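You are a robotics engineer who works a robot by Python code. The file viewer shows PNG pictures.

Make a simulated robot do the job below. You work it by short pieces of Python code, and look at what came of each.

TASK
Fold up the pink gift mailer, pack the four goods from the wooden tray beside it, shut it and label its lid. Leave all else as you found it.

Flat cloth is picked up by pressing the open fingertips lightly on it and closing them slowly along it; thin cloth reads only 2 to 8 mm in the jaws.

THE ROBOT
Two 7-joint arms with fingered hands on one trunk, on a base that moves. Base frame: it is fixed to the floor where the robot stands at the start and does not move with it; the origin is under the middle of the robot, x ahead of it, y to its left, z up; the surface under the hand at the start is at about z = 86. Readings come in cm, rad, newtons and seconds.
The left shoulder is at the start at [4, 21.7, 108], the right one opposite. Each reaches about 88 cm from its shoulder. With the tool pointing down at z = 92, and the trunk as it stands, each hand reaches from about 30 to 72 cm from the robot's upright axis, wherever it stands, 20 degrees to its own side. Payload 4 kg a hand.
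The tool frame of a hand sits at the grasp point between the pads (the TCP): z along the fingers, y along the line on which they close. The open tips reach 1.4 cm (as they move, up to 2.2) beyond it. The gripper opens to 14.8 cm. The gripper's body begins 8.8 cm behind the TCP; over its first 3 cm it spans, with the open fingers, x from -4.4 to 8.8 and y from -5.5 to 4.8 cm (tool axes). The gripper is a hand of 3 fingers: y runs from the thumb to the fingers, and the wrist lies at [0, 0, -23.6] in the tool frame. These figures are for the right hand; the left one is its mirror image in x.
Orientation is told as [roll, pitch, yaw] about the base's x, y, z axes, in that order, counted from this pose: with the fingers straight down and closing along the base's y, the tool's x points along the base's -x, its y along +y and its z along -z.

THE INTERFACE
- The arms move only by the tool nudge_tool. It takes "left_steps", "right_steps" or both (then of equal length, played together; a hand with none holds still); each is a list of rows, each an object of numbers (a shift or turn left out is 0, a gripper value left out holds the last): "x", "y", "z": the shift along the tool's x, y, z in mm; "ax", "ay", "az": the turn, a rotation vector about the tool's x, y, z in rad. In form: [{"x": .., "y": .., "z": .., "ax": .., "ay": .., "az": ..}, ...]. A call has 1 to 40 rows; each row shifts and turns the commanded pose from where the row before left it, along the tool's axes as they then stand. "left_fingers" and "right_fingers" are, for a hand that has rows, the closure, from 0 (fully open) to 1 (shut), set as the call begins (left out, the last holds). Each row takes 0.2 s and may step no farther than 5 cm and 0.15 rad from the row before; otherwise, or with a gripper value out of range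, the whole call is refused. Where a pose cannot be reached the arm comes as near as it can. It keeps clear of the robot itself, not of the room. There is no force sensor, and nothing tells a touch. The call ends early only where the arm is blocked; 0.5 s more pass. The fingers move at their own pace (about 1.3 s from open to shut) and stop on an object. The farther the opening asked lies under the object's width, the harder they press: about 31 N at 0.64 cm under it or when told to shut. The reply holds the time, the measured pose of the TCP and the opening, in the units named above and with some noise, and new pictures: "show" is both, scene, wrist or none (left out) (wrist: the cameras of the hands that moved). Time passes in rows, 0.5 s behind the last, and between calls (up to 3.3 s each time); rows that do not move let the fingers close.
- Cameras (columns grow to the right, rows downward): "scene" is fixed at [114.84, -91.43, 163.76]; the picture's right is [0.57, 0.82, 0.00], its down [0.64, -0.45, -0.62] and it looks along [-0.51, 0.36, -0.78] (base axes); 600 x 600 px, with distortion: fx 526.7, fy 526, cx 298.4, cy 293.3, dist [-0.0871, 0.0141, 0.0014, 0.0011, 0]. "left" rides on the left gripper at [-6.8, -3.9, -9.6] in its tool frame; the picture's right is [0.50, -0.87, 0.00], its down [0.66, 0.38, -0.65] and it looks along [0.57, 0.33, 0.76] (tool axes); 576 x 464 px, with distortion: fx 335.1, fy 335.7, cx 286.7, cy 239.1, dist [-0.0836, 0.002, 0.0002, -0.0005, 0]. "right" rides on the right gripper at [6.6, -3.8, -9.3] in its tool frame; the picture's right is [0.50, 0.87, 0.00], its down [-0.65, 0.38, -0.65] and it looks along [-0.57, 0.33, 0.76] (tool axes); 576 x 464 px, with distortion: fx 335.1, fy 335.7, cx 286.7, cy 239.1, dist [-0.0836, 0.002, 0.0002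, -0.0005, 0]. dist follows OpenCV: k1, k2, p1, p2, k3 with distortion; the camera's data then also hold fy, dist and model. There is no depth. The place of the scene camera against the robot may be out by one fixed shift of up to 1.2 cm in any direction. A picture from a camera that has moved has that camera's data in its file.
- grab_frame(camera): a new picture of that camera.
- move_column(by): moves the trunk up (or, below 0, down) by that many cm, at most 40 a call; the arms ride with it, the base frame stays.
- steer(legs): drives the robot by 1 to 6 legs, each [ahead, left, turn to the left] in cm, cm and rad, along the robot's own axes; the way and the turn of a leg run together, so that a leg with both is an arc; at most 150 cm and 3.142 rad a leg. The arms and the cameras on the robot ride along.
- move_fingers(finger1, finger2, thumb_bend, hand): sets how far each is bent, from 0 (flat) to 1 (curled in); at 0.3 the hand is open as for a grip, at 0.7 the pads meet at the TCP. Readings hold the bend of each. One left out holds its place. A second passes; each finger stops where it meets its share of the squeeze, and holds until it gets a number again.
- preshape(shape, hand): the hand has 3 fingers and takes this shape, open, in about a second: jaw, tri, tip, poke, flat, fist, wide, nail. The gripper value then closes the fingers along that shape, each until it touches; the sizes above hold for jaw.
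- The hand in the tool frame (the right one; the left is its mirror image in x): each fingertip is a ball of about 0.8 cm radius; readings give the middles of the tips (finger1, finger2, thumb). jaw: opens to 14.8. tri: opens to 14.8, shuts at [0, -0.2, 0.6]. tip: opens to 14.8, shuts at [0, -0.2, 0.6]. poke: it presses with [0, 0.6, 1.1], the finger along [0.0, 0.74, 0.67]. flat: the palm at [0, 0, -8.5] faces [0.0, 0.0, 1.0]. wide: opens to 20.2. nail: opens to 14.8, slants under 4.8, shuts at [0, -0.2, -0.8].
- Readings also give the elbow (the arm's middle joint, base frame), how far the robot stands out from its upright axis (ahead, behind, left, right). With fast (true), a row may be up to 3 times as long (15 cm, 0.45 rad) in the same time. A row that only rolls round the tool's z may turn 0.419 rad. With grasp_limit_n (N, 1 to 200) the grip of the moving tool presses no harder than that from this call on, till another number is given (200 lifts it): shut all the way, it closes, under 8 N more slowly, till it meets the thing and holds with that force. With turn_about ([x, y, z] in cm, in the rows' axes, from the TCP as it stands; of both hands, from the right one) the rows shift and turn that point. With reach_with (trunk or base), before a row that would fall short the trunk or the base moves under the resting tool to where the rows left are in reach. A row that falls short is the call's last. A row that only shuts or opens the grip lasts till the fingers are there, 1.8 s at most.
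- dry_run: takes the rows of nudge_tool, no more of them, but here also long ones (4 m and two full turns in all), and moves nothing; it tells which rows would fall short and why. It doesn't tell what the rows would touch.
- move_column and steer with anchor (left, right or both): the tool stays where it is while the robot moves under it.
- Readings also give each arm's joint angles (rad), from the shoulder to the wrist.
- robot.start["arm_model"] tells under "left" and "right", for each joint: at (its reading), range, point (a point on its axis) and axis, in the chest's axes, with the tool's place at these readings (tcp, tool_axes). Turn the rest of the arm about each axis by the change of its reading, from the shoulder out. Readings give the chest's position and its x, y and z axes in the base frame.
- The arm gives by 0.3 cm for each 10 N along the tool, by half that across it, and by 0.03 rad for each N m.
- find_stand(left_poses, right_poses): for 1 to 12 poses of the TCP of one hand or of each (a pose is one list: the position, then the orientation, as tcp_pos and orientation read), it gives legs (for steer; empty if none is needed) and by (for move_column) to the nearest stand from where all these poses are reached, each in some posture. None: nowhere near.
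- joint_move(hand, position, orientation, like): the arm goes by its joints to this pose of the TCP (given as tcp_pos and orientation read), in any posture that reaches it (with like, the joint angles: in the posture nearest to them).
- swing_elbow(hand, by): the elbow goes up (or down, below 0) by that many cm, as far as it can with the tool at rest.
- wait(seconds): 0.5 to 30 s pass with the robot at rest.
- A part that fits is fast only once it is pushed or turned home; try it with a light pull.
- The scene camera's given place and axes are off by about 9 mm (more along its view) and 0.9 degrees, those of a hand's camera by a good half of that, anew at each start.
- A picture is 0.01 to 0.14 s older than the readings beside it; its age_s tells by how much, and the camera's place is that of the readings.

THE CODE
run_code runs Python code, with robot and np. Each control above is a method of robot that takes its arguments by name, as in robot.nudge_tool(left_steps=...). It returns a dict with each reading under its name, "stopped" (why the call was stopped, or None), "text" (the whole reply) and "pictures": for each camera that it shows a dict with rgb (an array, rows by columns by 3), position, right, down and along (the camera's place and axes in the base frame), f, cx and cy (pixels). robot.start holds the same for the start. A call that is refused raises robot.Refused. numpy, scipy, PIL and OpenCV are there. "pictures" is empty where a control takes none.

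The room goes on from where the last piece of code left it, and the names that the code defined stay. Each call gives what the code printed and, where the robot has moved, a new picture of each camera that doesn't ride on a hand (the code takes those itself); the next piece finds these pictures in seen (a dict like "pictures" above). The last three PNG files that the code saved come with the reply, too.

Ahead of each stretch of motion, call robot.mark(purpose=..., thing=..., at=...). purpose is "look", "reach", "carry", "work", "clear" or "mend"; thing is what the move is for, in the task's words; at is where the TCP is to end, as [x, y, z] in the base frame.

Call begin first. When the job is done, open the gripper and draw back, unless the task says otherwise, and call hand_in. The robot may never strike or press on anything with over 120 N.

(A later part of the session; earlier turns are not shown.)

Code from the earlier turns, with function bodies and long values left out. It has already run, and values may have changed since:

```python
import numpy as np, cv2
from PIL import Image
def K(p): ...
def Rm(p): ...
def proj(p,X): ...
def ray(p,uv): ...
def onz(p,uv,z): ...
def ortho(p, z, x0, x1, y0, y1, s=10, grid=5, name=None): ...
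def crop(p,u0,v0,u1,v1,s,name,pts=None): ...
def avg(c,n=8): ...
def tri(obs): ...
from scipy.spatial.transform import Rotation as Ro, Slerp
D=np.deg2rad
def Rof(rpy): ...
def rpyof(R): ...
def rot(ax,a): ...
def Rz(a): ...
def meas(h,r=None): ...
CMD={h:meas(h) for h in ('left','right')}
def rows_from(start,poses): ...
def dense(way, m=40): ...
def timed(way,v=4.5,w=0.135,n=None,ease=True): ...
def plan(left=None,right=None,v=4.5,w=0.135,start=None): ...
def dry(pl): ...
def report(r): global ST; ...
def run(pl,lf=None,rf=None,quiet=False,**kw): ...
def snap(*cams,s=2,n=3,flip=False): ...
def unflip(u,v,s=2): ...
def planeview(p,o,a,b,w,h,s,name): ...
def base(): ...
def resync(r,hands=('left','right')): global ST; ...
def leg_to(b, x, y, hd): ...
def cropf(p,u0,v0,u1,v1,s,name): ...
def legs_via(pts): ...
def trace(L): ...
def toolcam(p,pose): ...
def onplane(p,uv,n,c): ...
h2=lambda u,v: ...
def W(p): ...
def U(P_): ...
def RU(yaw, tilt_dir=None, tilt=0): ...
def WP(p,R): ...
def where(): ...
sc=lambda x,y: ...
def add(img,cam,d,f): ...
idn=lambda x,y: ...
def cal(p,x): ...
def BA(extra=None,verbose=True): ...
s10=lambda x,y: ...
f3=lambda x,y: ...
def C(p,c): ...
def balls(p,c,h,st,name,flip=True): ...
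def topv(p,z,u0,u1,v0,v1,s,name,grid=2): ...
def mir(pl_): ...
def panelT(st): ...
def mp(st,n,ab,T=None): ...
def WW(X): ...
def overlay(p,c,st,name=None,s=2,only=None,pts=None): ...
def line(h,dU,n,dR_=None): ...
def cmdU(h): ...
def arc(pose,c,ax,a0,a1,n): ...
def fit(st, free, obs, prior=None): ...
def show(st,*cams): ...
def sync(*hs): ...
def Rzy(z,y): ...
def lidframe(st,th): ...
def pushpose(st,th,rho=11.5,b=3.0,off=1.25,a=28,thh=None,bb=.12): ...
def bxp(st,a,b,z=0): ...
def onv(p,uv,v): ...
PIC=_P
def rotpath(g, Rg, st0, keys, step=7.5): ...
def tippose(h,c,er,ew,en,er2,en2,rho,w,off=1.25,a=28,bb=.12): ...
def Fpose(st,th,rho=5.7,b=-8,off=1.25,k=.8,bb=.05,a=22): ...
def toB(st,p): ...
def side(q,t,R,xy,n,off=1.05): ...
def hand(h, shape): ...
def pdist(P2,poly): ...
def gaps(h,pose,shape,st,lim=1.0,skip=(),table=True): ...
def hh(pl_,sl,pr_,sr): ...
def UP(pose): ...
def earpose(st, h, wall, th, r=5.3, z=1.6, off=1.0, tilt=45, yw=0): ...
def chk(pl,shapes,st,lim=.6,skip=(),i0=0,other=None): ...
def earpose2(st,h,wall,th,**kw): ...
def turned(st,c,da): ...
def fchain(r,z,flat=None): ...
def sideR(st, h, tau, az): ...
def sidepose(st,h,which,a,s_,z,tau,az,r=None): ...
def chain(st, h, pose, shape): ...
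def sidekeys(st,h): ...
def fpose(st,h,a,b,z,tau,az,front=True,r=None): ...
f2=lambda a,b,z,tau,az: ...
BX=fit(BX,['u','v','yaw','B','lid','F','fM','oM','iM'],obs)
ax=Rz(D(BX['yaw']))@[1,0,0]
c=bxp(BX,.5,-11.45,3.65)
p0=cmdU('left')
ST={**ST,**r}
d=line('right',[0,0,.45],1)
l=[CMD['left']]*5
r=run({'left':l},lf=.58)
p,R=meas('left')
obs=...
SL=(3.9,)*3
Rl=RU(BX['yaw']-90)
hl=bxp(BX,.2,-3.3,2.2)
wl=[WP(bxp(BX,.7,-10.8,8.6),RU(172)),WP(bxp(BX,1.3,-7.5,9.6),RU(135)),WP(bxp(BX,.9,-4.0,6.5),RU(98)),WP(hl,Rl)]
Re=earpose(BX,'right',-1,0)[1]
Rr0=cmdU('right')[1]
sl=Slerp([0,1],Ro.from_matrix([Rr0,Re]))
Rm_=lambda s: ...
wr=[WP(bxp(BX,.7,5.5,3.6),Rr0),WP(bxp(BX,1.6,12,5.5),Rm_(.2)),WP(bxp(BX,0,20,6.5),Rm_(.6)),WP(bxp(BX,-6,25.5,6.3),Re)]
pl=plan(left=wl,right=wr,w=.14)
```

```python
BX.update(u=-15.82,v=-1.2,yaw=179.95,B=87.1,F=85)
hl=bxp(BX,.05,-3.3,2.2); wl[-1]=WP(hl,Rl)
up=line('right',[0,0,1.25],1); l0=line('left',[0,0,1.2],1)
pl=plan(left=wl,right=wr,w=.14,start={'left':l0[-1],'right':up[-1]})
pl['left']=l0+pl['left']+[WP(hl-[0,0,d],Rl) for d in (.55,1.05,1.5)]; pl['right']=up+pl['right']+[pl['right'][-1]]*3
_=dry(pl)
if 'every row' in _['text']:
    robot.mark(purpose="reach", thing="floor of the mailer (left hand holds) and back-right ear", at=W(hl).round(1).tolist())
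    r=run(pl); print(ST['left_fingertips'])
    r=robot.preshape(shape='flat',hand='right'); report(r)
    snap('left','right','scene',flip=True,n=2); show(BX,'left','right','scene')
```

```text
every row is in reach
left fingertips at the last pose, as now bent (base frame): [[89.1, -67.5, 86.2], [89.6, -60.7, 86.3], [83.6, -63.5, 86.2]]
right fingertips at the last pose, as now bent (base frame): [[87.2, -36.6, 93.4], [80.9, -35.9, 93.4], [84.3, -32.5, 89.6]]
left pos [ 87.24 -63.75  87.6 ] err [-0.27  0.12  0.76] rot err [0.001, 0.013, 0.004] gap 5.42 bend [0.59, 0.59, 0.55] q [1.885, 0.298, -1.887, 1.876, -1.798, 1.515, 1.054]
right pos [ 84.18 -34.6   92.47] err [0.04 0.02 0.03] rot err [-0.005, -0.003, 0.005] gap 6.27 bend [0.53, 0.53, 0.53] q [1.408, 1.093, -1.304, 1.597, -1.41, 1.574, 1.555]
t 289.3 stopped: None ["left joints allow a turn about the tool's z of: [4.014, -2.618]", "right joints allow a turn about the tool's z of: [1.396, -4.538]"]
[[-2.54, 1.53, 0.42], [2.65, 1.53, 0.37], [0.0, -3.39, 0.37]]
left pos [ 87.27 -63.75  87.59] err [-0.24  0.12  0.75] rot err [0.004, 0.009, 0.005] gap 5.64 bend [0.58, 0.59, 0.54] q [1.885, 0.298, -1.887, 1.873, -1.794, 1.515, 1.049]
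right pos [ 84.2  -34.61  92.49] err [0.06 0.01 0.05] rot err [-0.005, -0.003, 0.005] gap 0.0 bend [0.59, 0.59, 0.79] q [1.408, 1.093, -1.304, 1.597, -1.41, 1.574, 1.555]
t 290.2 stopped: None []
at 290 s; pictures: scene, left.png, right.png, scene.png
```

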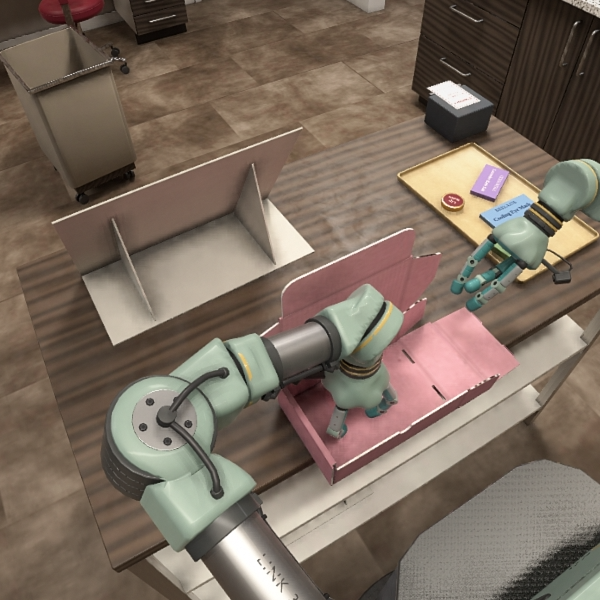

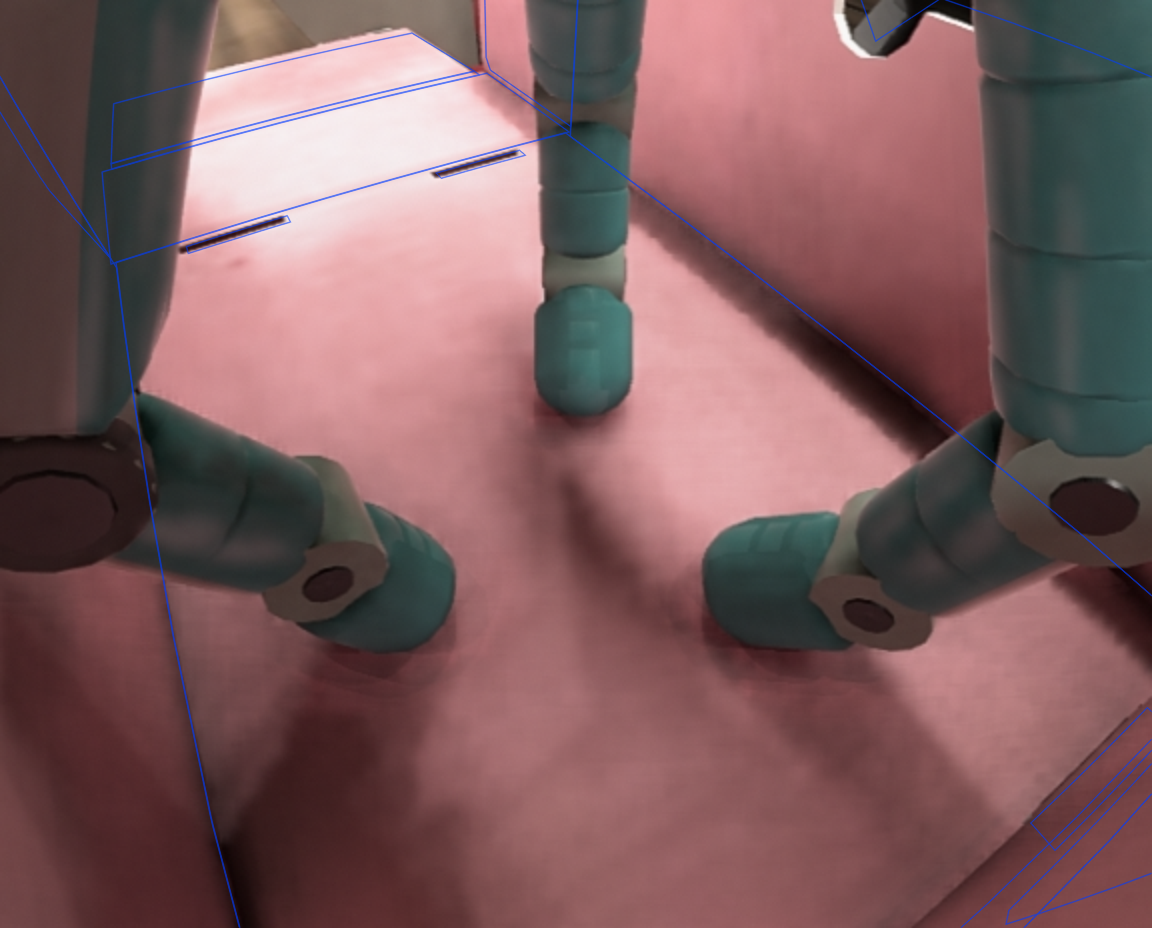

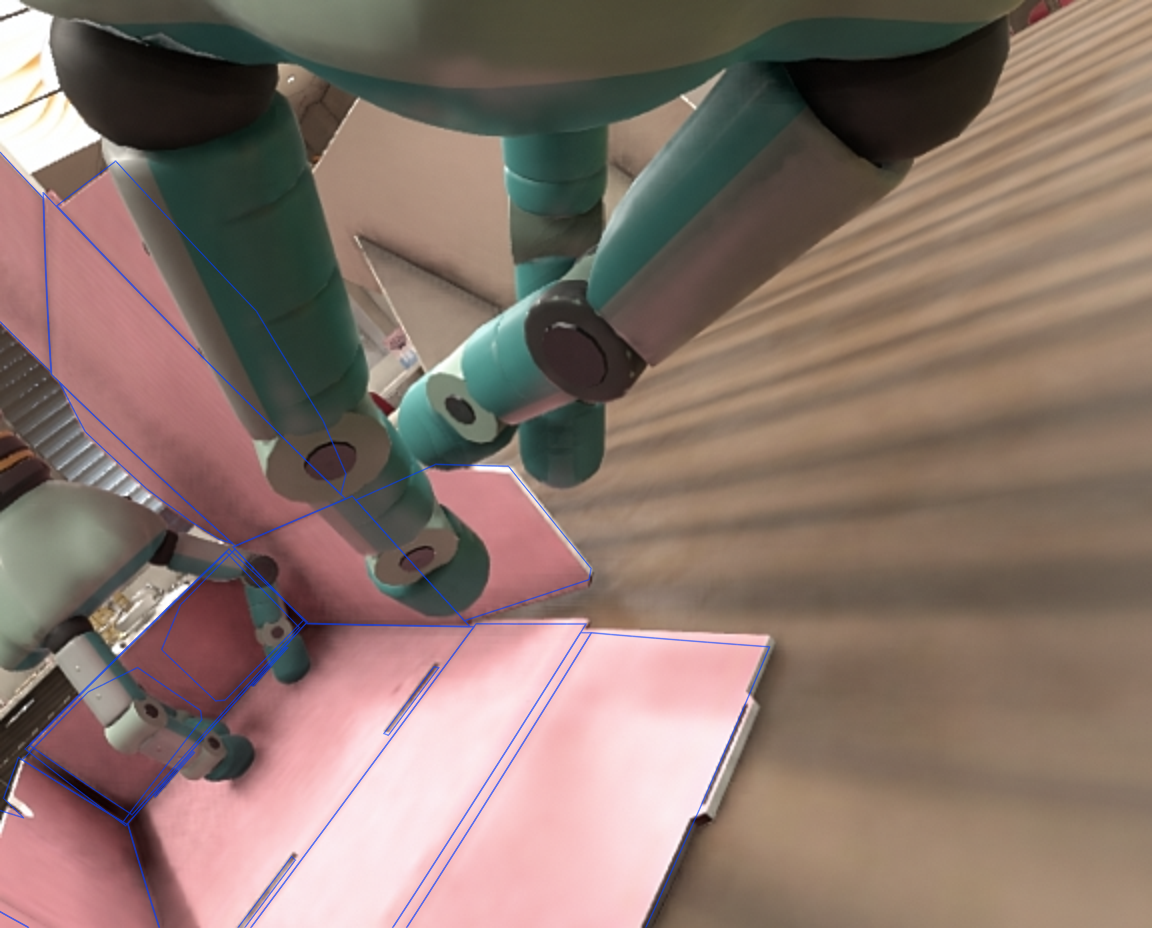

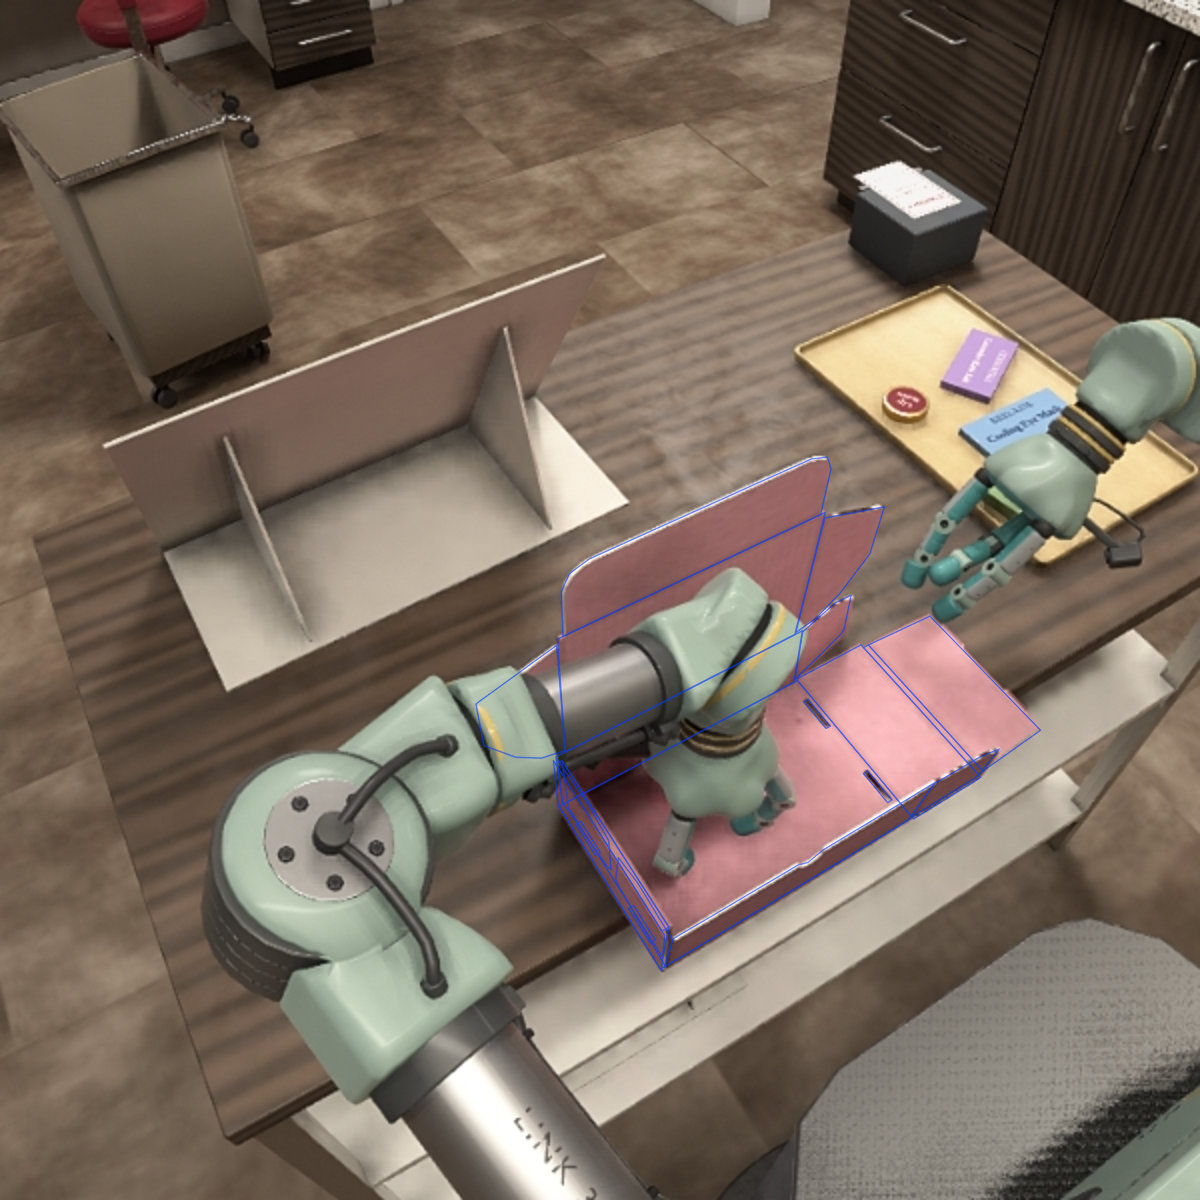

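```python
SL=(3.0,3.0,3.4); BX['eBP']=-15
ths=[-12,10,30,45,60,75,90,105,120,135,145,152]
ks=[earpose2({**BX,'B':float(np.interp(th,[0,90,152],[88,88,85]))},'right',-1,th,r=float(np.interp(th,[0,40],[5.7,5.4])),yw=8-12*(th+12)/164,z=1.55) for th in ths]
pre=[(bxp(BX,-11.5,22.6,3.0),ks[0][1]),(bxp(BX,-14.0,18.8,1.95),ks[0][1])]
plA=plan(right=[WP(*k) for k in pre],v=3); chk(plA,{'right':'flat'},BX,.7)
for th,k in zip(ths,ks): print(th,toB(BX,k[0])[0].round(1),{a:b for a,b in gaps('right',k,'flat',{**BX,'eBP':th},.45).items() if a[0] not in('table','oP','base')},hh(UP(meas('left')),SL,k,'flat'))
plB=plan(right=[WP(*k) for k in ks],v=1.4,start={'right':plA['right'][-1]})
pl={'right':plA['right']+plB['right']}; pl['left']=line('left',[0,0,-.25],1)*len(pl['right']); print(len(pl['right'])); _=dry(pl)
```

```text
right 4 [-14.   18.8   2. ] {('table', 'f1tip'): 0.55, ('table', 'f2tip'): 0.55} 
-12 [-12.6  18.1   1.8] {('eBP', 'f1mid'): -0.14, ('eBP', 'f1dist'): 0.1} (18.27, 'f2mid', 'f1tip')
10 [-9.6 18.8  1.8] {('eBP', 'f1mid'): -0.07, ('eBP', 'f1dist'): -0.13, ('eBP', 'f1tip'): -0.02} (16.92, 'f2mid', 'f1tip')
30 [-7.5 18.4  1.8] {('eBP', 'f1mid'): 0.44, ('eBP', 'f1dist'): 0.06, ('eBP', 'f1tip'): -0.1} (15.5, 'f2mid', 'f1tip')
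45 [-6.2 17.7  1.8] {('eBP', 'f1dist'): 0.17, ('eBP', 'f1tip'): -0.09} (14.31, 'f2mid', 'f1tip')
60 [-4.9 16.8  1.8] {('eBP', 'f1dist'): 0.25, ('eBP', 'f1tip'): -0.09} (13.0, 'f2mid', 'f1tip')
75 [-3.7 15.7  1.8] {('eBP', 'f1dist'): 0.33, ('eBP', 'f1tip'): -0.08, ('eBP', 'thtip'): 0.3} (11.46, 'f2mid', 'thtip')
90 [-2.3 14.2  1.8] {('eBP', 'f1dist'): 0.41, ('eBP', 'f1tip'): -0.05, ('eBP', 'f2dist'): 0.38, ('eBP', 'f2tip'): -0.08, ('eBP', 'thtip'): -0.01} (9.51, 'f2mid', 'thtip')
105 [-1.3 12.9  1.8] {('eBP', 'f2dist'): 0.34, ('eBP', 'f2tip'): -0.08, ('eBP', 'thtip'): 0.42} (7.95, 'f2mid', 'thtip')
120 [-1.2 11.5  1.8] {('eBP', 'f2dist'): 0.27, ('eBP', 'f2tip'): -0.09} (6.61, 'f2mid', 'thtip')
135 [-1.6 10.1  1.8] {('eBP', 'f2dist'): 0.19, ('eBP', 'f2tip'): -0.1} (5.76, 'f2mid', 'thtip')
145 [-2.2  9.4  1.8] {('eBP', 'f2dist'): 0.12, ('eBP', 'f2tip'): -0.11} (5.53, 'f2mid', 'thtip')
152 [-2.7  8.9  1.8] {('eBP', 'f2mid'): 0.41, ('eBP', 'f2dist'): 0.07, ('eBP', 'f2tip'): -0.12} (5.48, 'f2mid', 'f1tip')
21
every row is in reach
left fingertips at the last pose, as now bent (base frame): [[88.7, -66.7, 86.3], [89.2, -61.5, 86.2], [84.0, -63.6, 86.2]]
right fingertips at the last pose, as now bent (base frame): [[87.1, -53.8, 88.0], [83.9, -53.0, 87.7], [85.7, -53.0, 90.9]]
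at 290 s; pictures: scene
```

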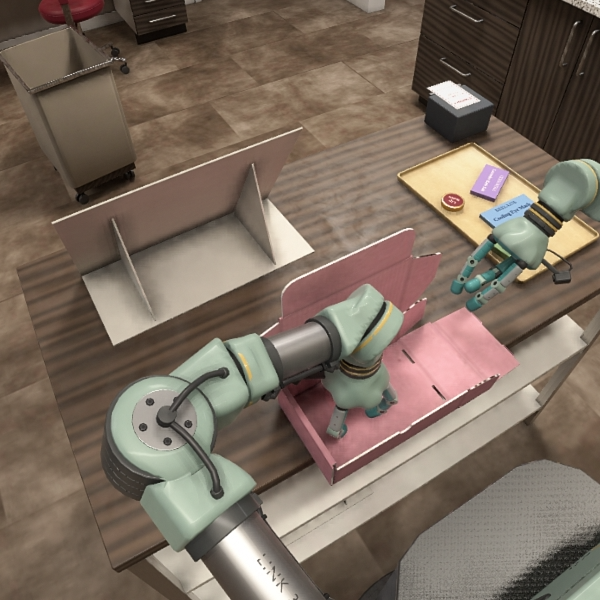

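```python
robot.mark(purpose="work", thing="back-right ear of the mailer", at=pl['right'][-1][0].round(1).tolist())
r=run(pl); BX.update(eBP=152,B=85); print(ST['right_fingertips'])
snap('left','right','scene',flip=True,n=2); show(BX,'left','right','scene')
```

```text
left pos [ 87.28 -63.74  87.56] err [-0.23  0.13  0.97] rot err [0.004, 0.011, 0.007] gap 5.73 bend [0.58, 0.59, 0.54] q [1.885, 0.297, -1.887, 1.873, -1.794, 1.517, 1.051]
right pos [ 85.98 -51.57  88.12] err [ 0.03 -0.09  0.15] rot err [-0.004, -0.003, 0.003] gap 14.22 bend [0.61, 0.61, 0.78] q [1.307, 0.895, -1.326, 1.972, -1.634, 1.133, 2.285]
t 296.0 stopped: None ["left joints allow a turn about the tool's z of: [4.014, -2.618]", "right joints allow a turn about the tool's z of: [0.698, -5.236]"]
[[1.28, 1.22, 1.47], [-1.48, 0.81, 1.4], [-0.02, 3.24, -1.13]]
at 296 s; pictures: scene, left.png, right.png, scene.png
```

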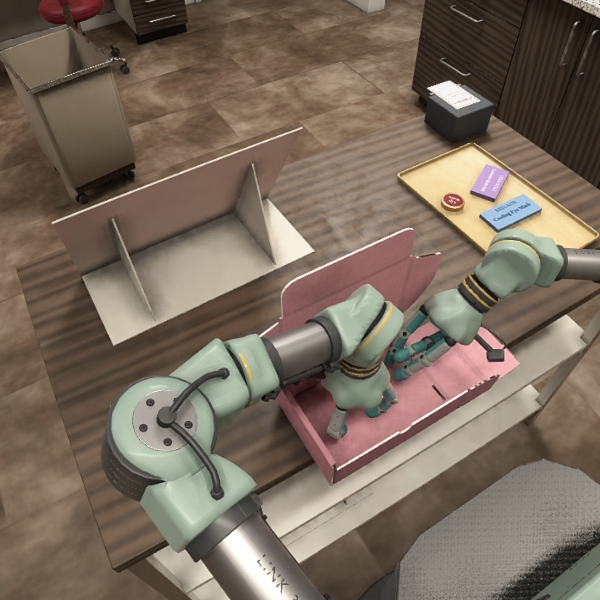

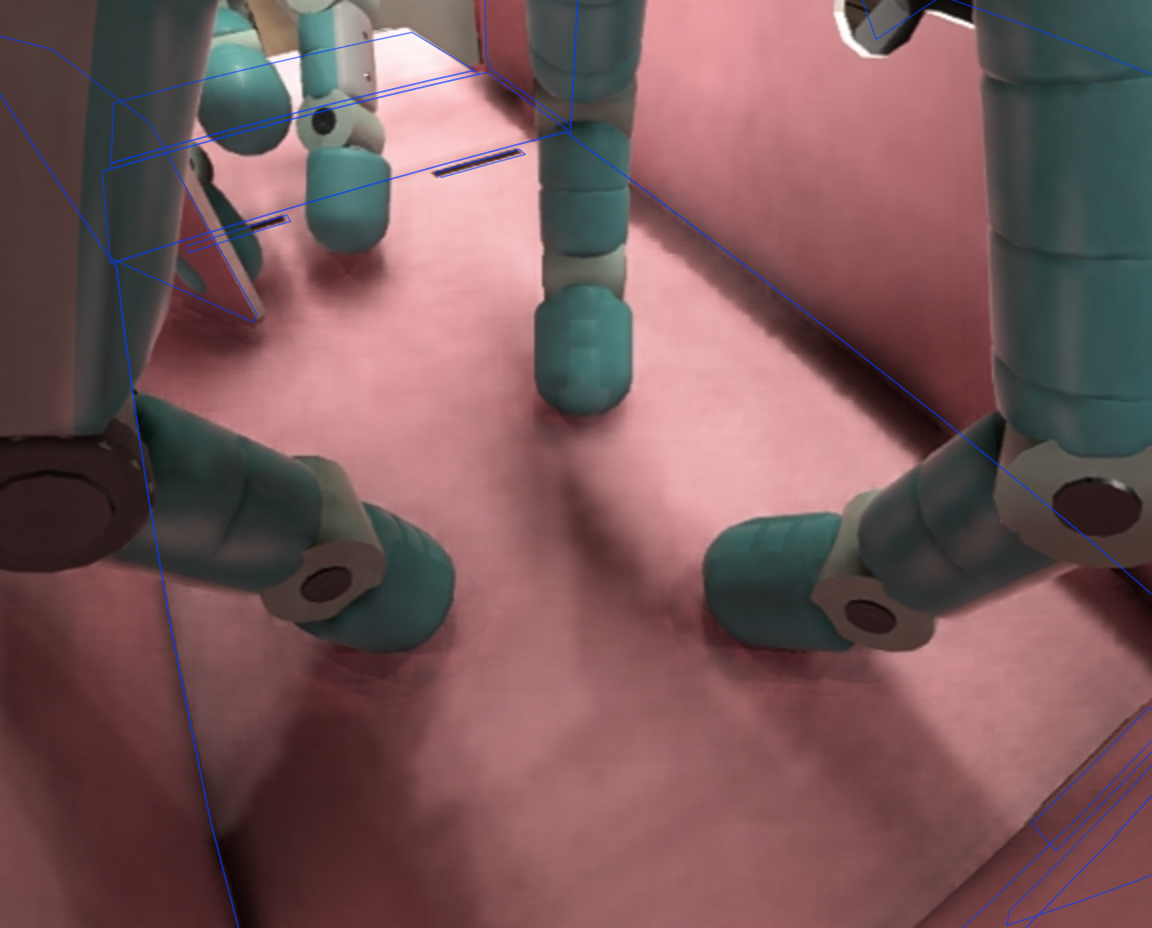

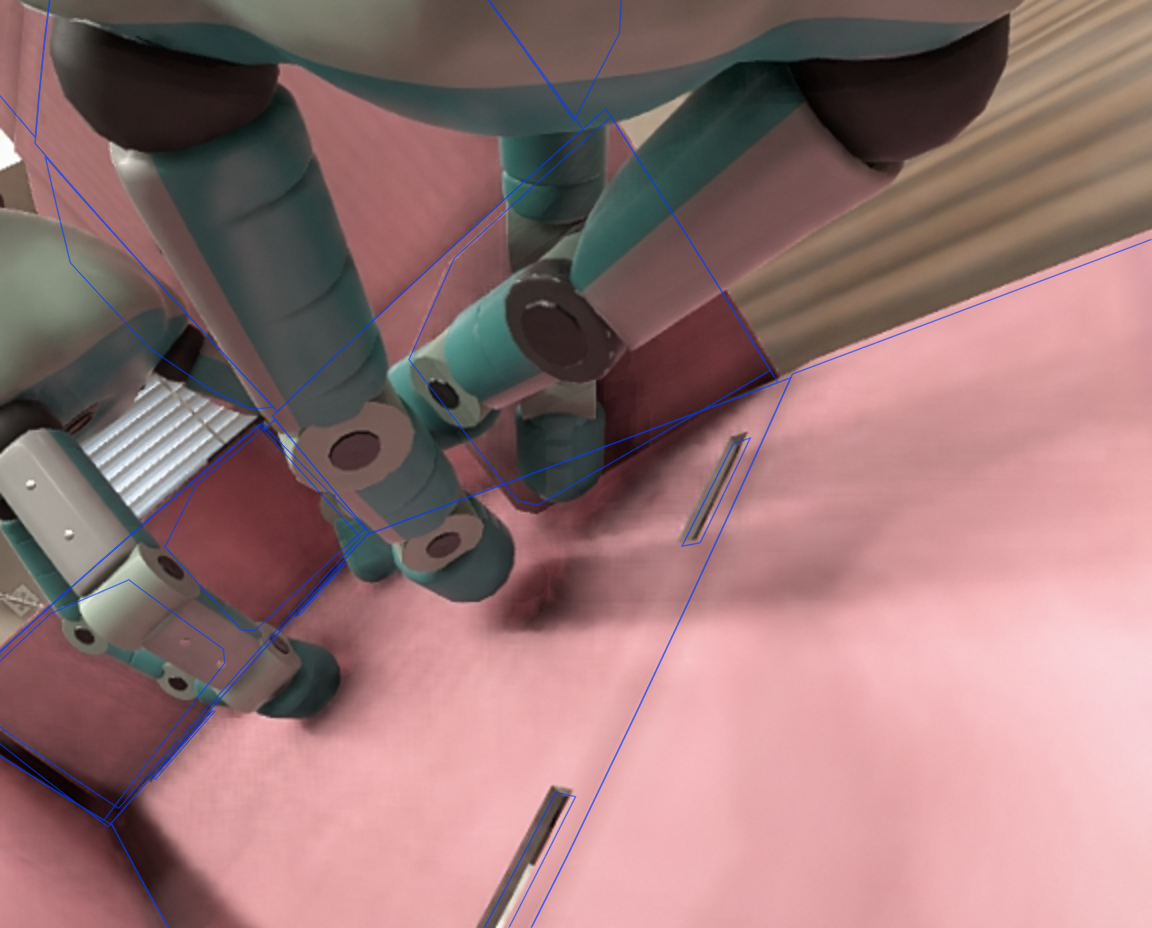

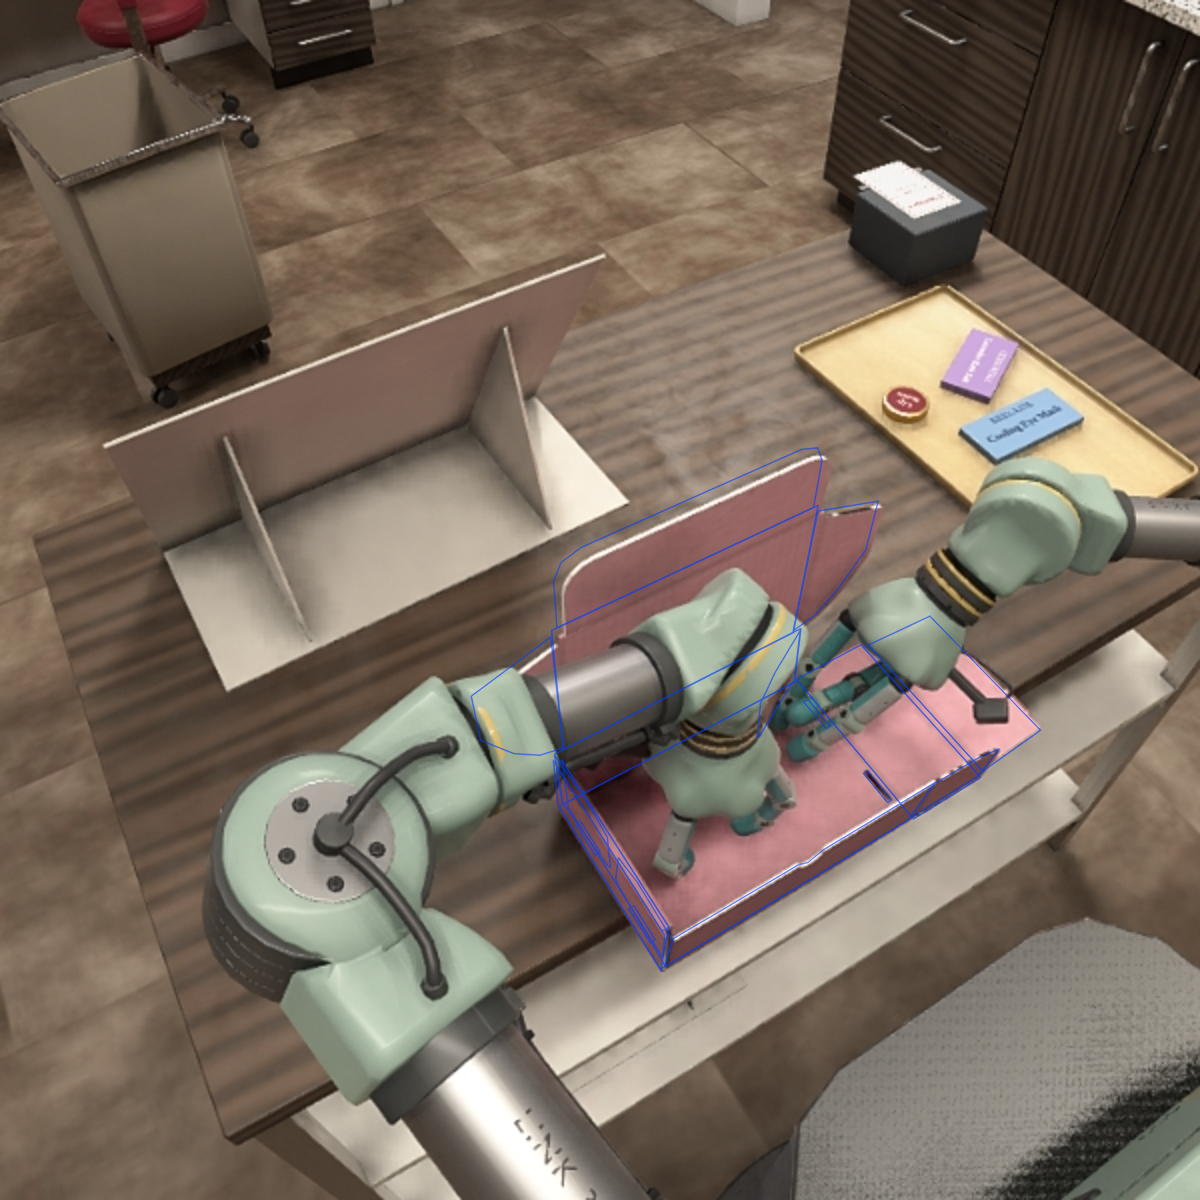

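```python
r=robot.wait(seconds=15); ST={**ST,**r}
BX.update(B=87,eBP=90); S2=dict(BX)
thF=[-20,0,20,40,60,75,90,105,120,135,145,153]
kf=[earpose2({**S2,'F':85},'right',1,th,r=float(np.interp(th,[0,60,100,156],[5.7,5.0,4.5,5.0])),yw=-float(np.interp(th,[0,90,156],[12,8,3])),z=float(np.interp(th,[0,110,156],[1.8,1.75,1.5]))) for th in thF]
wy=[WP(*k) for k in ks[-2:5:-1]]+[WP(bxp(BX,-1.5,17.5,2.3),ks[6][1]),WP(bxp(BX,3.5,22,2.6),Rz(D(-4))@ks[6][1]),WP(bxp(BX,10.0,22.3,2.4),kf[0][1]),WP(*kf[0])]
plA=plan(right=wy,v=2.6); chk(plA,{'right':'flat'},S2,.3,i0=4)
for th,k in zip(thF,kf): print(th,toB(BX,k[0])[0].round(1),{a:b for a,b in gaps('right',k,'flat',{**S2,'eFP':th},.45).items() if a[0] not in('table','oP','base')},hh(UP(meas('left')),SL,k,'flat'))
plB=plan(right=[WP(*k) for k in kf[1:]],v=1.4,start={'right':plA['right'][-1]})
pl={'right':plA['right']+plB['right']}; print(len(pl['right'])); _=dry(pl)
```

```text
-20 [13.9 17.4  2.1] {('eFP', 'f2mid'): -0.08, ('eFP', 'f2dist'): 0.42} (14.92, 'f2mid', 'f2tip')
0 [11.  18.6  2.1] {('eFP', 'f2mid'): -0.07, ('eFP', 'f2dist'): -0.08, ('eFP', 'f2tip'): 0.23} (14.53, 'f2mid', 'thtip')
20 [ 8.7 18.4  2.1] {('eFP', 'f2mid'): 0.24, ('eFP', 'f2dist'): 0.04, ('eFP', 'f2tip'): -0.08} (13.47, 'f2mid', 'thtip')
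40 [ 7.  17.7  2.1] {('eFP', 'f2dist'): 0.17, ('eFP', 'f2tip'): -0.08} (12.21, 'f2mid', 'thtip')
60 [ 5.4 16.5  2.1] {('eFP', 'f2dist'): 0.28, ('eFP', 'f2tip'): -0.08, ('eFP', 'thtip'): 0.38} (10.75, 'f2mid', 'thtip')
75 [ 4.1 15.4  2. ] {('eFP', 'f1tip'): 0.27, ('eFP', 'f2dist'): 0.35, ('eFP', 'f2tip'): -0.08, ('eFP', 'thtip'): 0.07} (9.53, 'f2mid', 'thtip')
90 [ 2.9 14.4  2. ] {('eFP', 'f1dist'): 0.35, ('eFP', 'f1tip'): -0.08, ('eFP', 'f2tip'): 0.37, ('eFP', 'thtip'): 0.19} (8.47, 'f2mid', 'thtip')
105 [ 2.2 13.3  2. ] {('eFP', 'f1dist'): 0.31, ('eFP', 'f1tip'): -0.08, ('eBP', 'f2dist'): 0.03, ('eBP', 'f2tip'): -0.2} (7.4, 'f2mid', 'thtip')
120 [ 2. 12.  2.] {('eFP', 'f1dist'): 0.25, ('eFP', 'f1tip'): -0.08, ('eBP', 'f2mid'): 0.04, ('eBP', 'f2dist'): -0.53, ('eBP', 'f2tip'): 0.12} (6.14, 'f2mid', 'thtip')
135 [ 2.3 10.7  1.9] {('eFP', 'f1dist'): 0.18, ('eFP', 'f1tip'): -0.08, ('eBP', 'f2mid'): -0.62, ('eBP', 'f2dist'): 0.0} (4.87, 'f2mid', 'thtip')
145 [ 2.7 10.   1.8] {('eFP', 'f1dist'): 0.12, ('eFP', 'f1tip'): -0.08, ('eBP', 'f2mid'): -0.66} (4.08, 'f2mid', 'thtip')
153 [3.1 9.4 1.8] {('eFP', 'f1mid'): 0.07, ('eFP', 'f1dist'): 0.06, ('eFP', 'f1tip'): -0.08, ('eBP', 'f2prox'): 0.26, ('eBP', 'f2mid'): -0.44} (3.52, 'f2mid', 'thtip')
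27
right hand would fall short: row 12, 13 (row 12: joint 4 at its end (1 is at the shoulder); short by 0.7 cm and 0.0 rad; another posture of the arm reaches the last pose; with reach_with the robot looks for a place from which the rows are in reach)
right fingertips at the last pose, as now bent (base frame): [[92.8, -53.6, 87.9], [90.0, -52.9, 87.5], [91.5, -53.1, 91.1]]
at 311 s; pictures: scene
```

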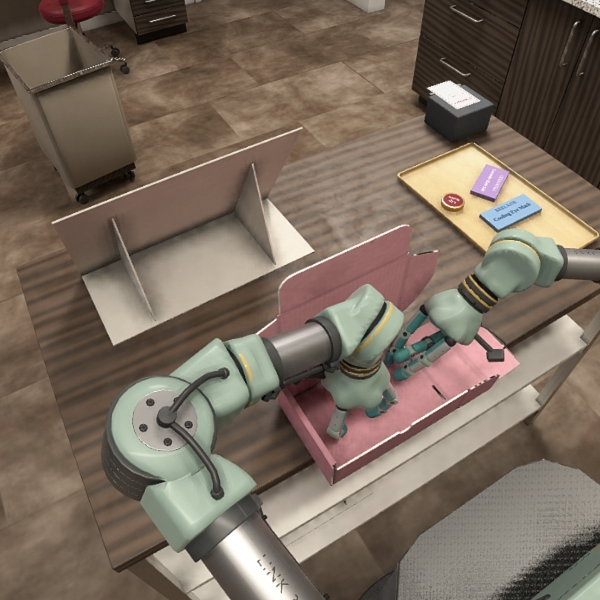

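```python
S2['B']=85.5
thF=[-12,0,20,40,60,75,90,105,120,135,145,153]
kf=[earpose2({**S2,'F':84},'right',1,th,r=float(np.interp(th,[0,60,100,135,156],[5.7,4.9,3.9,3.7,4.2])),yw=-float(np.interp(th,[-12,30,90,135,156],[3,8,9,9,5])),z=float(np.interp(th,[0,110,156],[1.8,1.75,1.5]))) for th in thF]
wy=[WP(*k) for k in ks[-2:5:-1]]+[WP(bxp(BX,-1.5,17.5,2.3),ks[6][1]),WP(bxp(BX,3.5,22,2.6),Rz(D(-3))@ks[6][1]),WP(bxp(BX,10.0,22.4,2.4),kf[0][1]),WP(*kf[0])]
plA=plan(right=wy,v=2.6); chk(plA,{'right':'flat'},S2,.3,i0=4)
for th,k in zip(thF,kf): print(th,toB(BX,k[0])[0].round(1),{a:b for a,b in gaps('right',k,'flat',{**S2,'F':84,'eFP':th},.45).items() if a[0] not in('table','oP','base')},hh(UP(meas('left')),SL,k,'flat'))
plB=plan(right=[WP(*k) for k in kf[1:]],v=1.3,start={'right':plA['right'][-1]})
pl={'right':plA['right']+plB['right']}; print(len(pl['right'])); _=dry(pl)
```

```text
-12 [13.1 18.1  2.1] {('eFP', 'f2mid'): -0.08} (15.06, 'f2mid', 'f2tip')
0 [11.3 18.8  2.1] {('eFP', 'f2mid'): -0.08, ('eFP', 'f2dist'): 0.05} (14.81, 'f2mid', 'f2tip')
20 [ 8.7 18.5  2.1] {('eFP', 'f2mid'): 0.05, ('eFP', 'f2dist'): 0.0, ('eFP', 'f2tip'): -0.08} (13.56, 'f2mid', 'thtip')
40 [ 7.  17.7  2.1] {('eFP', 'f2dist'): 0.16, ('eFP', 'f2tip'): -0.08} (12.23, 'f2mid', 'thtip')
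60 [ 5.6 16.5  2.1] {('eFP', 'f2dist'): 0.28, ('eFP', 'f2tip'): -0.08, ('eFP', 'thtip'): 0.37} (10.73, 'f2mid', 'thtip')
75 [ 4.5 15.4  2. ] {('eFP', 'f1tip'): 0.26, ('eFP', 'f2dist'): 0.35, ('eFP', 'f2tip'): -0.08, ('eFP', 'thtip'): 0.05} (9.49, 'f2mid', 'thtip')
90 [ 3.3 14.4  2. ] {('eFP', 'f1dist'): 0.36, ('eFP', 'f1tip'): -0.08, ('eFP', 'f2tip'): 0.43, ('eFP', 'thtip'): 0.23} (8.5, 'f2mid', 'thtip')
105 [ 2.9 13.5  2. ] {('eFP', 'f1dist'): 0.31, ('eFP', 'f1tip'): -0.08} (7.58, 'f2mid', 'thtip')
120 [ 2.9 12.5  2. ] {('eFP', 'f1dist'): 0.23, ('eFP', 'f1tip'): -0.08} (6.6, 'f2mid', 'thtip')
135 [ 3.2 11.6  1.9] {('eFP', 'f1dist'): 0.15, ('eFP', 'f1tip'): -0.08} (5.72, 'f2mid', 'thtip')
145 [ 3.4 10.8  1.8] {('F', 'f1mid'): 0.42, ('eFP', 'f1mid'): 0.38, ('eFP', 'f1dist'): 0.1, ('eFP', 'f1tip'): -0.08} (4.93, 'f2mid', 'thtip')
153 [ 3.6 10.2  1.8] {('F', 'f1prox'): 0.41, ('F', 'f1mid'): 0.1, ('eFP', 'f1prox'): 0.41, ('eFP', 'f1mid'): -0.0, ('eFP', 'f1dist'): 0.06, ('eFP', 'f1tip'): -0.08, ('eBP', 'f2mid'): 0.36} (4.34, 'f2mid', 'thtip')
27
every row is in reach
right fingertips at the last pose, as now bent (base frame): [[93.2, -52.8, 87.9], [90.5, -52.1, 87.5], [92.0, -52.3, 91.1]]
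at 311 s; pictures: scene
```

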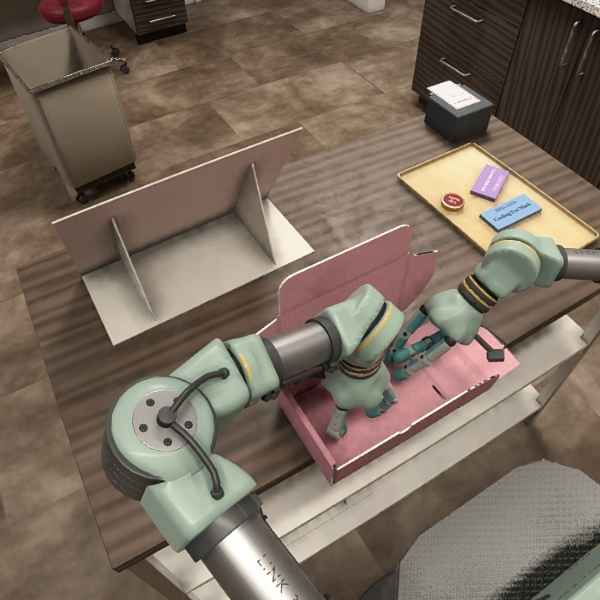

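```python
robot.mark(purpose="work", thing="front-right ear of the mailer", at=pl['right'][-1][0].round(1).tolist())
r=run(pl); BX.update(eFP=153,B=85.5,F=84); print(ST['right_fingertips'])
snap('left','right','scene',flip=True,n=2); show(BX,'left','right','scene')
```

```text
left pos [ 87.28 -63.73  87.56] err [-0.23  0.14  0.97] rot err [0.004, 0.011, 0.007] gap 5.74 bend [0.58, 0.59, 0.54] q [1.881, 0.297, -1.888, 1.873, -1.798, 1.513, 1.052]
right pos [ 92.26 -50.56  87.99] err [-0.04  0.19  0.05] rot err [-0.004, -0.0, 0.003] gap 0.01 bend [0.62, 0.6, 0.78] q [1.25, 1.026, -1.304, 2.229, -1.733, 1.068, 2.48]
t 317.1 stopped: None ["right joints allow a turn about the tool's z of: [0.524, -5.411]"]
[[0.77, 1.06, 1.45], [-1.6, 0.85, 1.53], [-0.02, 3.24, -1.13]]
at 317 s; pictures: scene, left.png, right.png, scene.png
```

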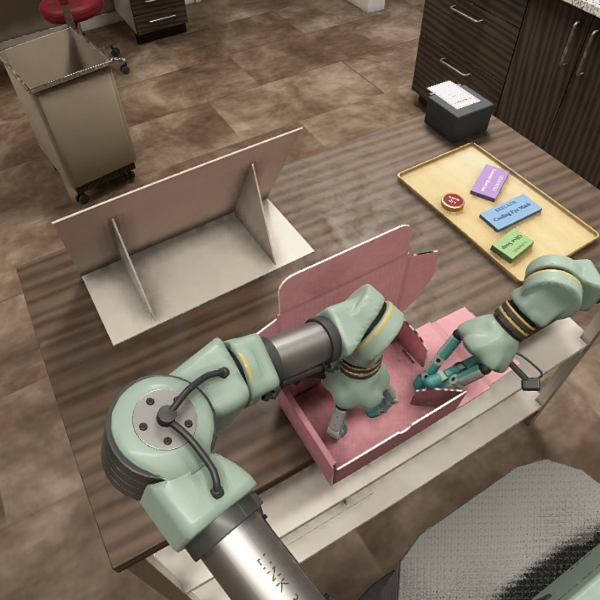

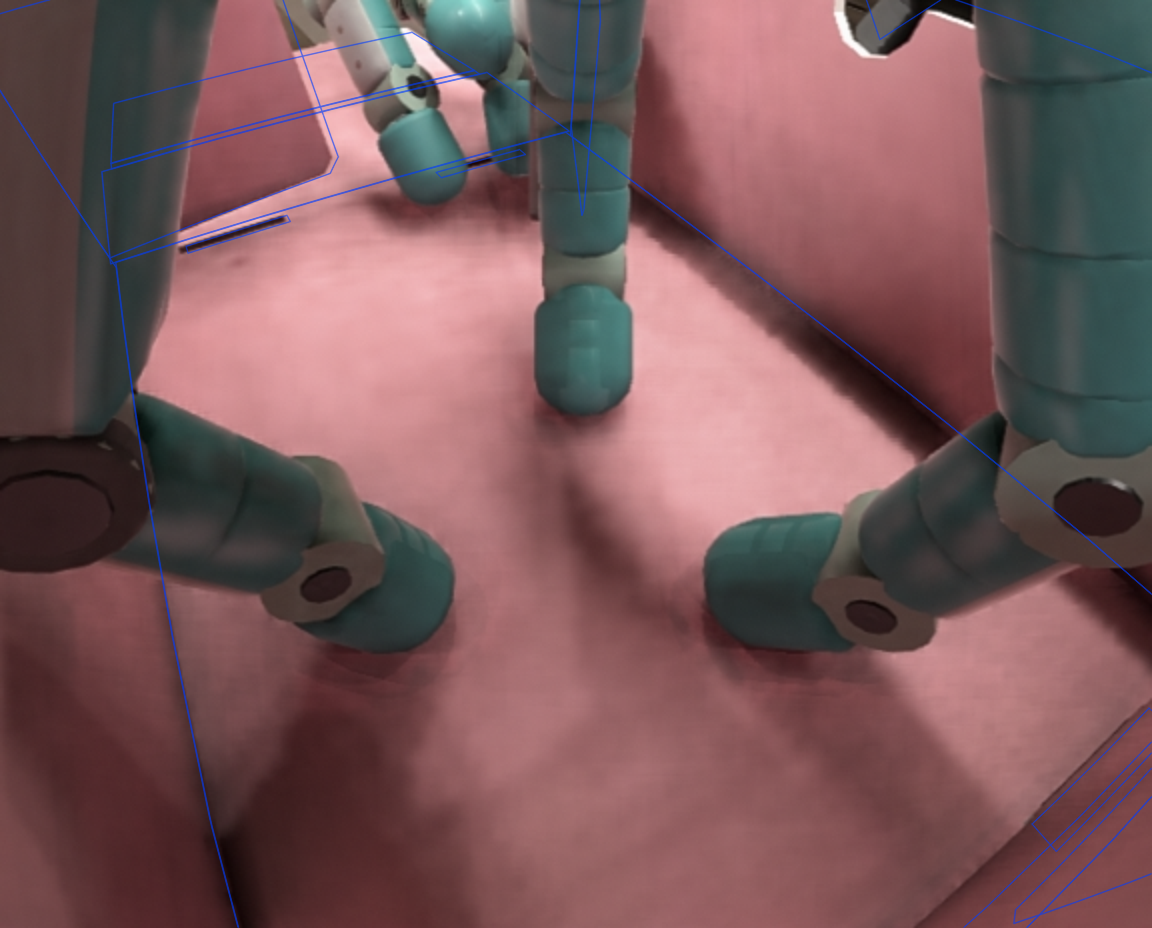

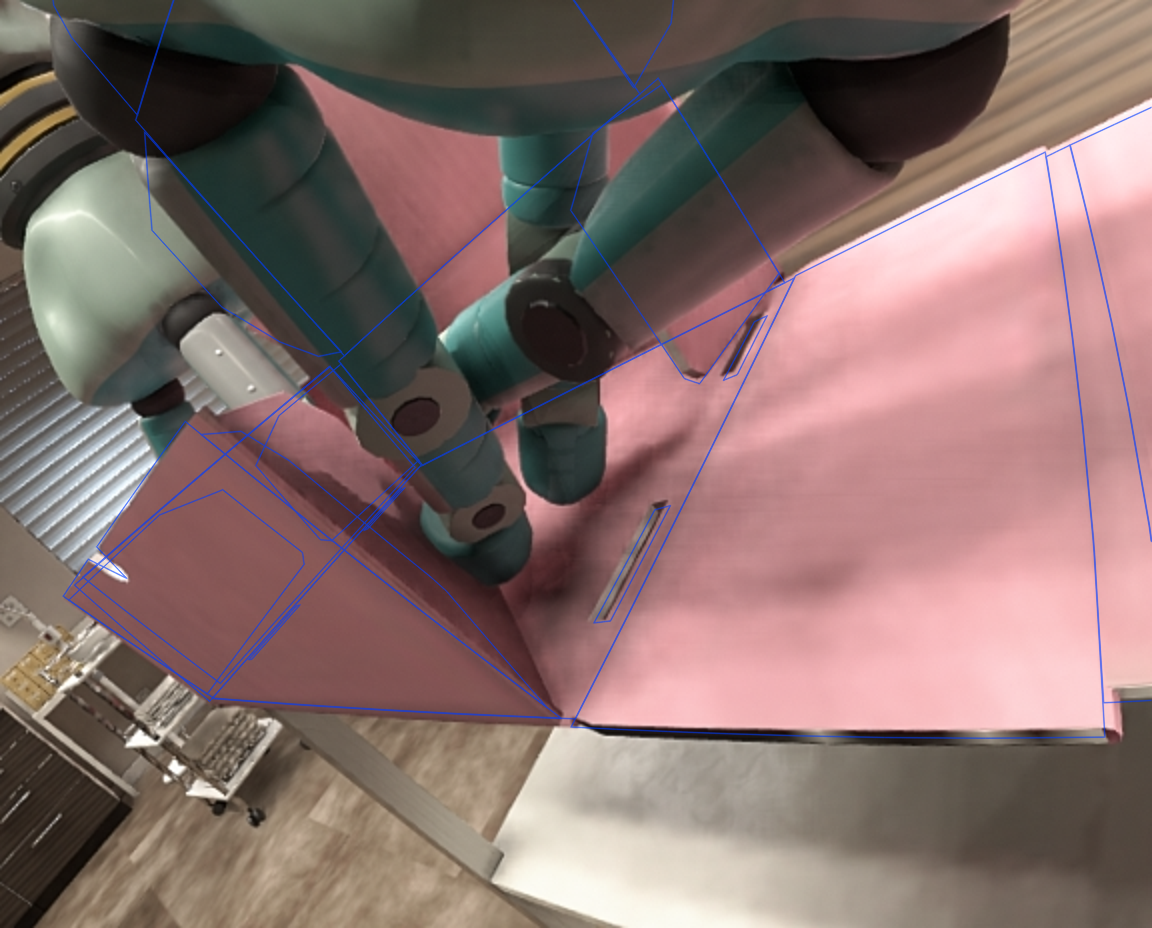

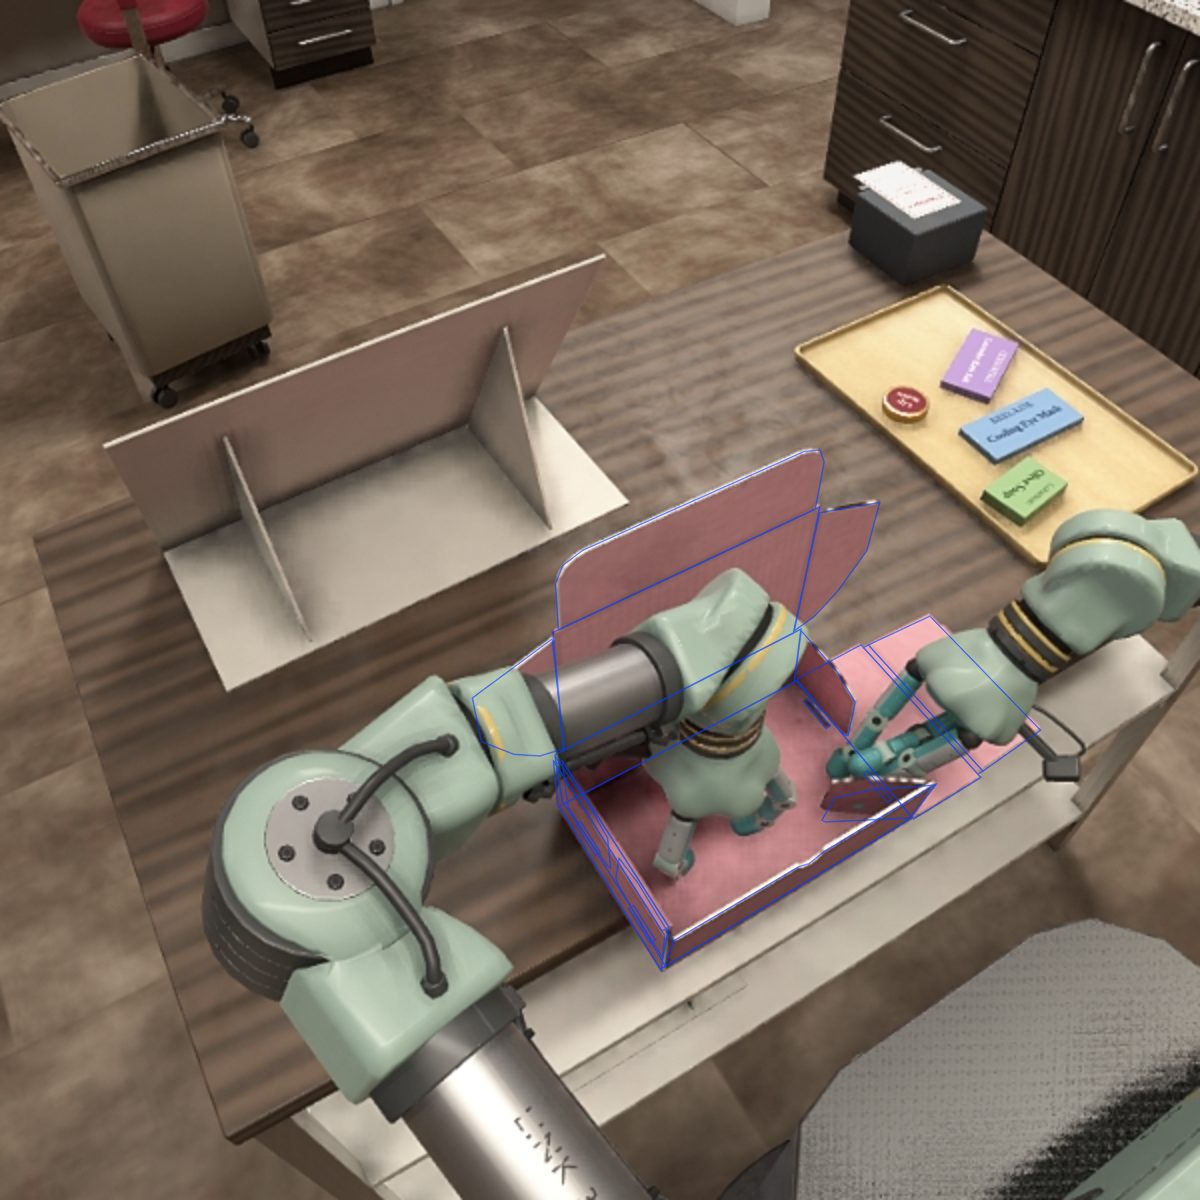

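```python
B3=fit(BX,['eFP'],[('scene','eFP',(13.0,18.75),(828,775)),('scene','eFP',(8.4,18.75),(823,805)),('right','eFP',(14.25,16.2),(246,403))])
k=earpose2({**BX},'right',1,162,r=4.7,yw=0,z=1.5); print(toB(BX,k[0]),gaps('right',k,'flat',{**BX,'eFP':153},.45))
r=run(plan(right=[WP(*k)],v=.5,w=.05)); print(ST['right_fingertips'])
snap('left','right','scene',flip=True,n=2); show(BX,'right','scene')
```

```text
{'eFP': (143.2, 1.19)}
res [3.9 1.3 4. ]
[[3.65 9.14 1.78]] {('base', 'f1tip'): 0.21, ('base', 'f2tip'): 0.21, ('F', 'f1prox'): 0.31, ('F', 'f1mid'): 0.19, ('eFP', 'f1prox'): 0.21, ('eFP', 'f1mid'): -0.26, ('eFP', 'f1dist'): -0.52, ('eFP', 'f1tip'): -0.7, ('eBP', 'f2prox'): 0.39, ('eBP', 'f2mid'): 0.22, ('table', 'f2tip'): 0.38}
left pos [ 87.26 -63.83  87.67] err [-0.25  0.04  1.08] rot err [0.004, 0.011, 0.005] gap 5.75 bend [0.58, 0.59, 0.54] q [1.881, 0.297, -1.888, 1.874, -1.798, 1.513, 1.052]
right pos [ 92.12 -51.75  88.02] err [-0.14  0.07  0.1 ] rot err [-0.007, 0.002, -0.001] gap 14.2 bend [0.58, 0.6, 0.78] q [1.262, 0.979, -1.309, 2.175, -1.669, 1.11, 2.347]
t 318.6 stopped: None ["right joints allow a turn about the tool's z of: [0.698, -5.236]"]
[[1.84, 1.55, 1.44], [-1.6, 0.85, 1.53], [-0.02, 3.24, -1.13]]
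at 320 s; pictures: scene, left.png, right.png, scene.png
```

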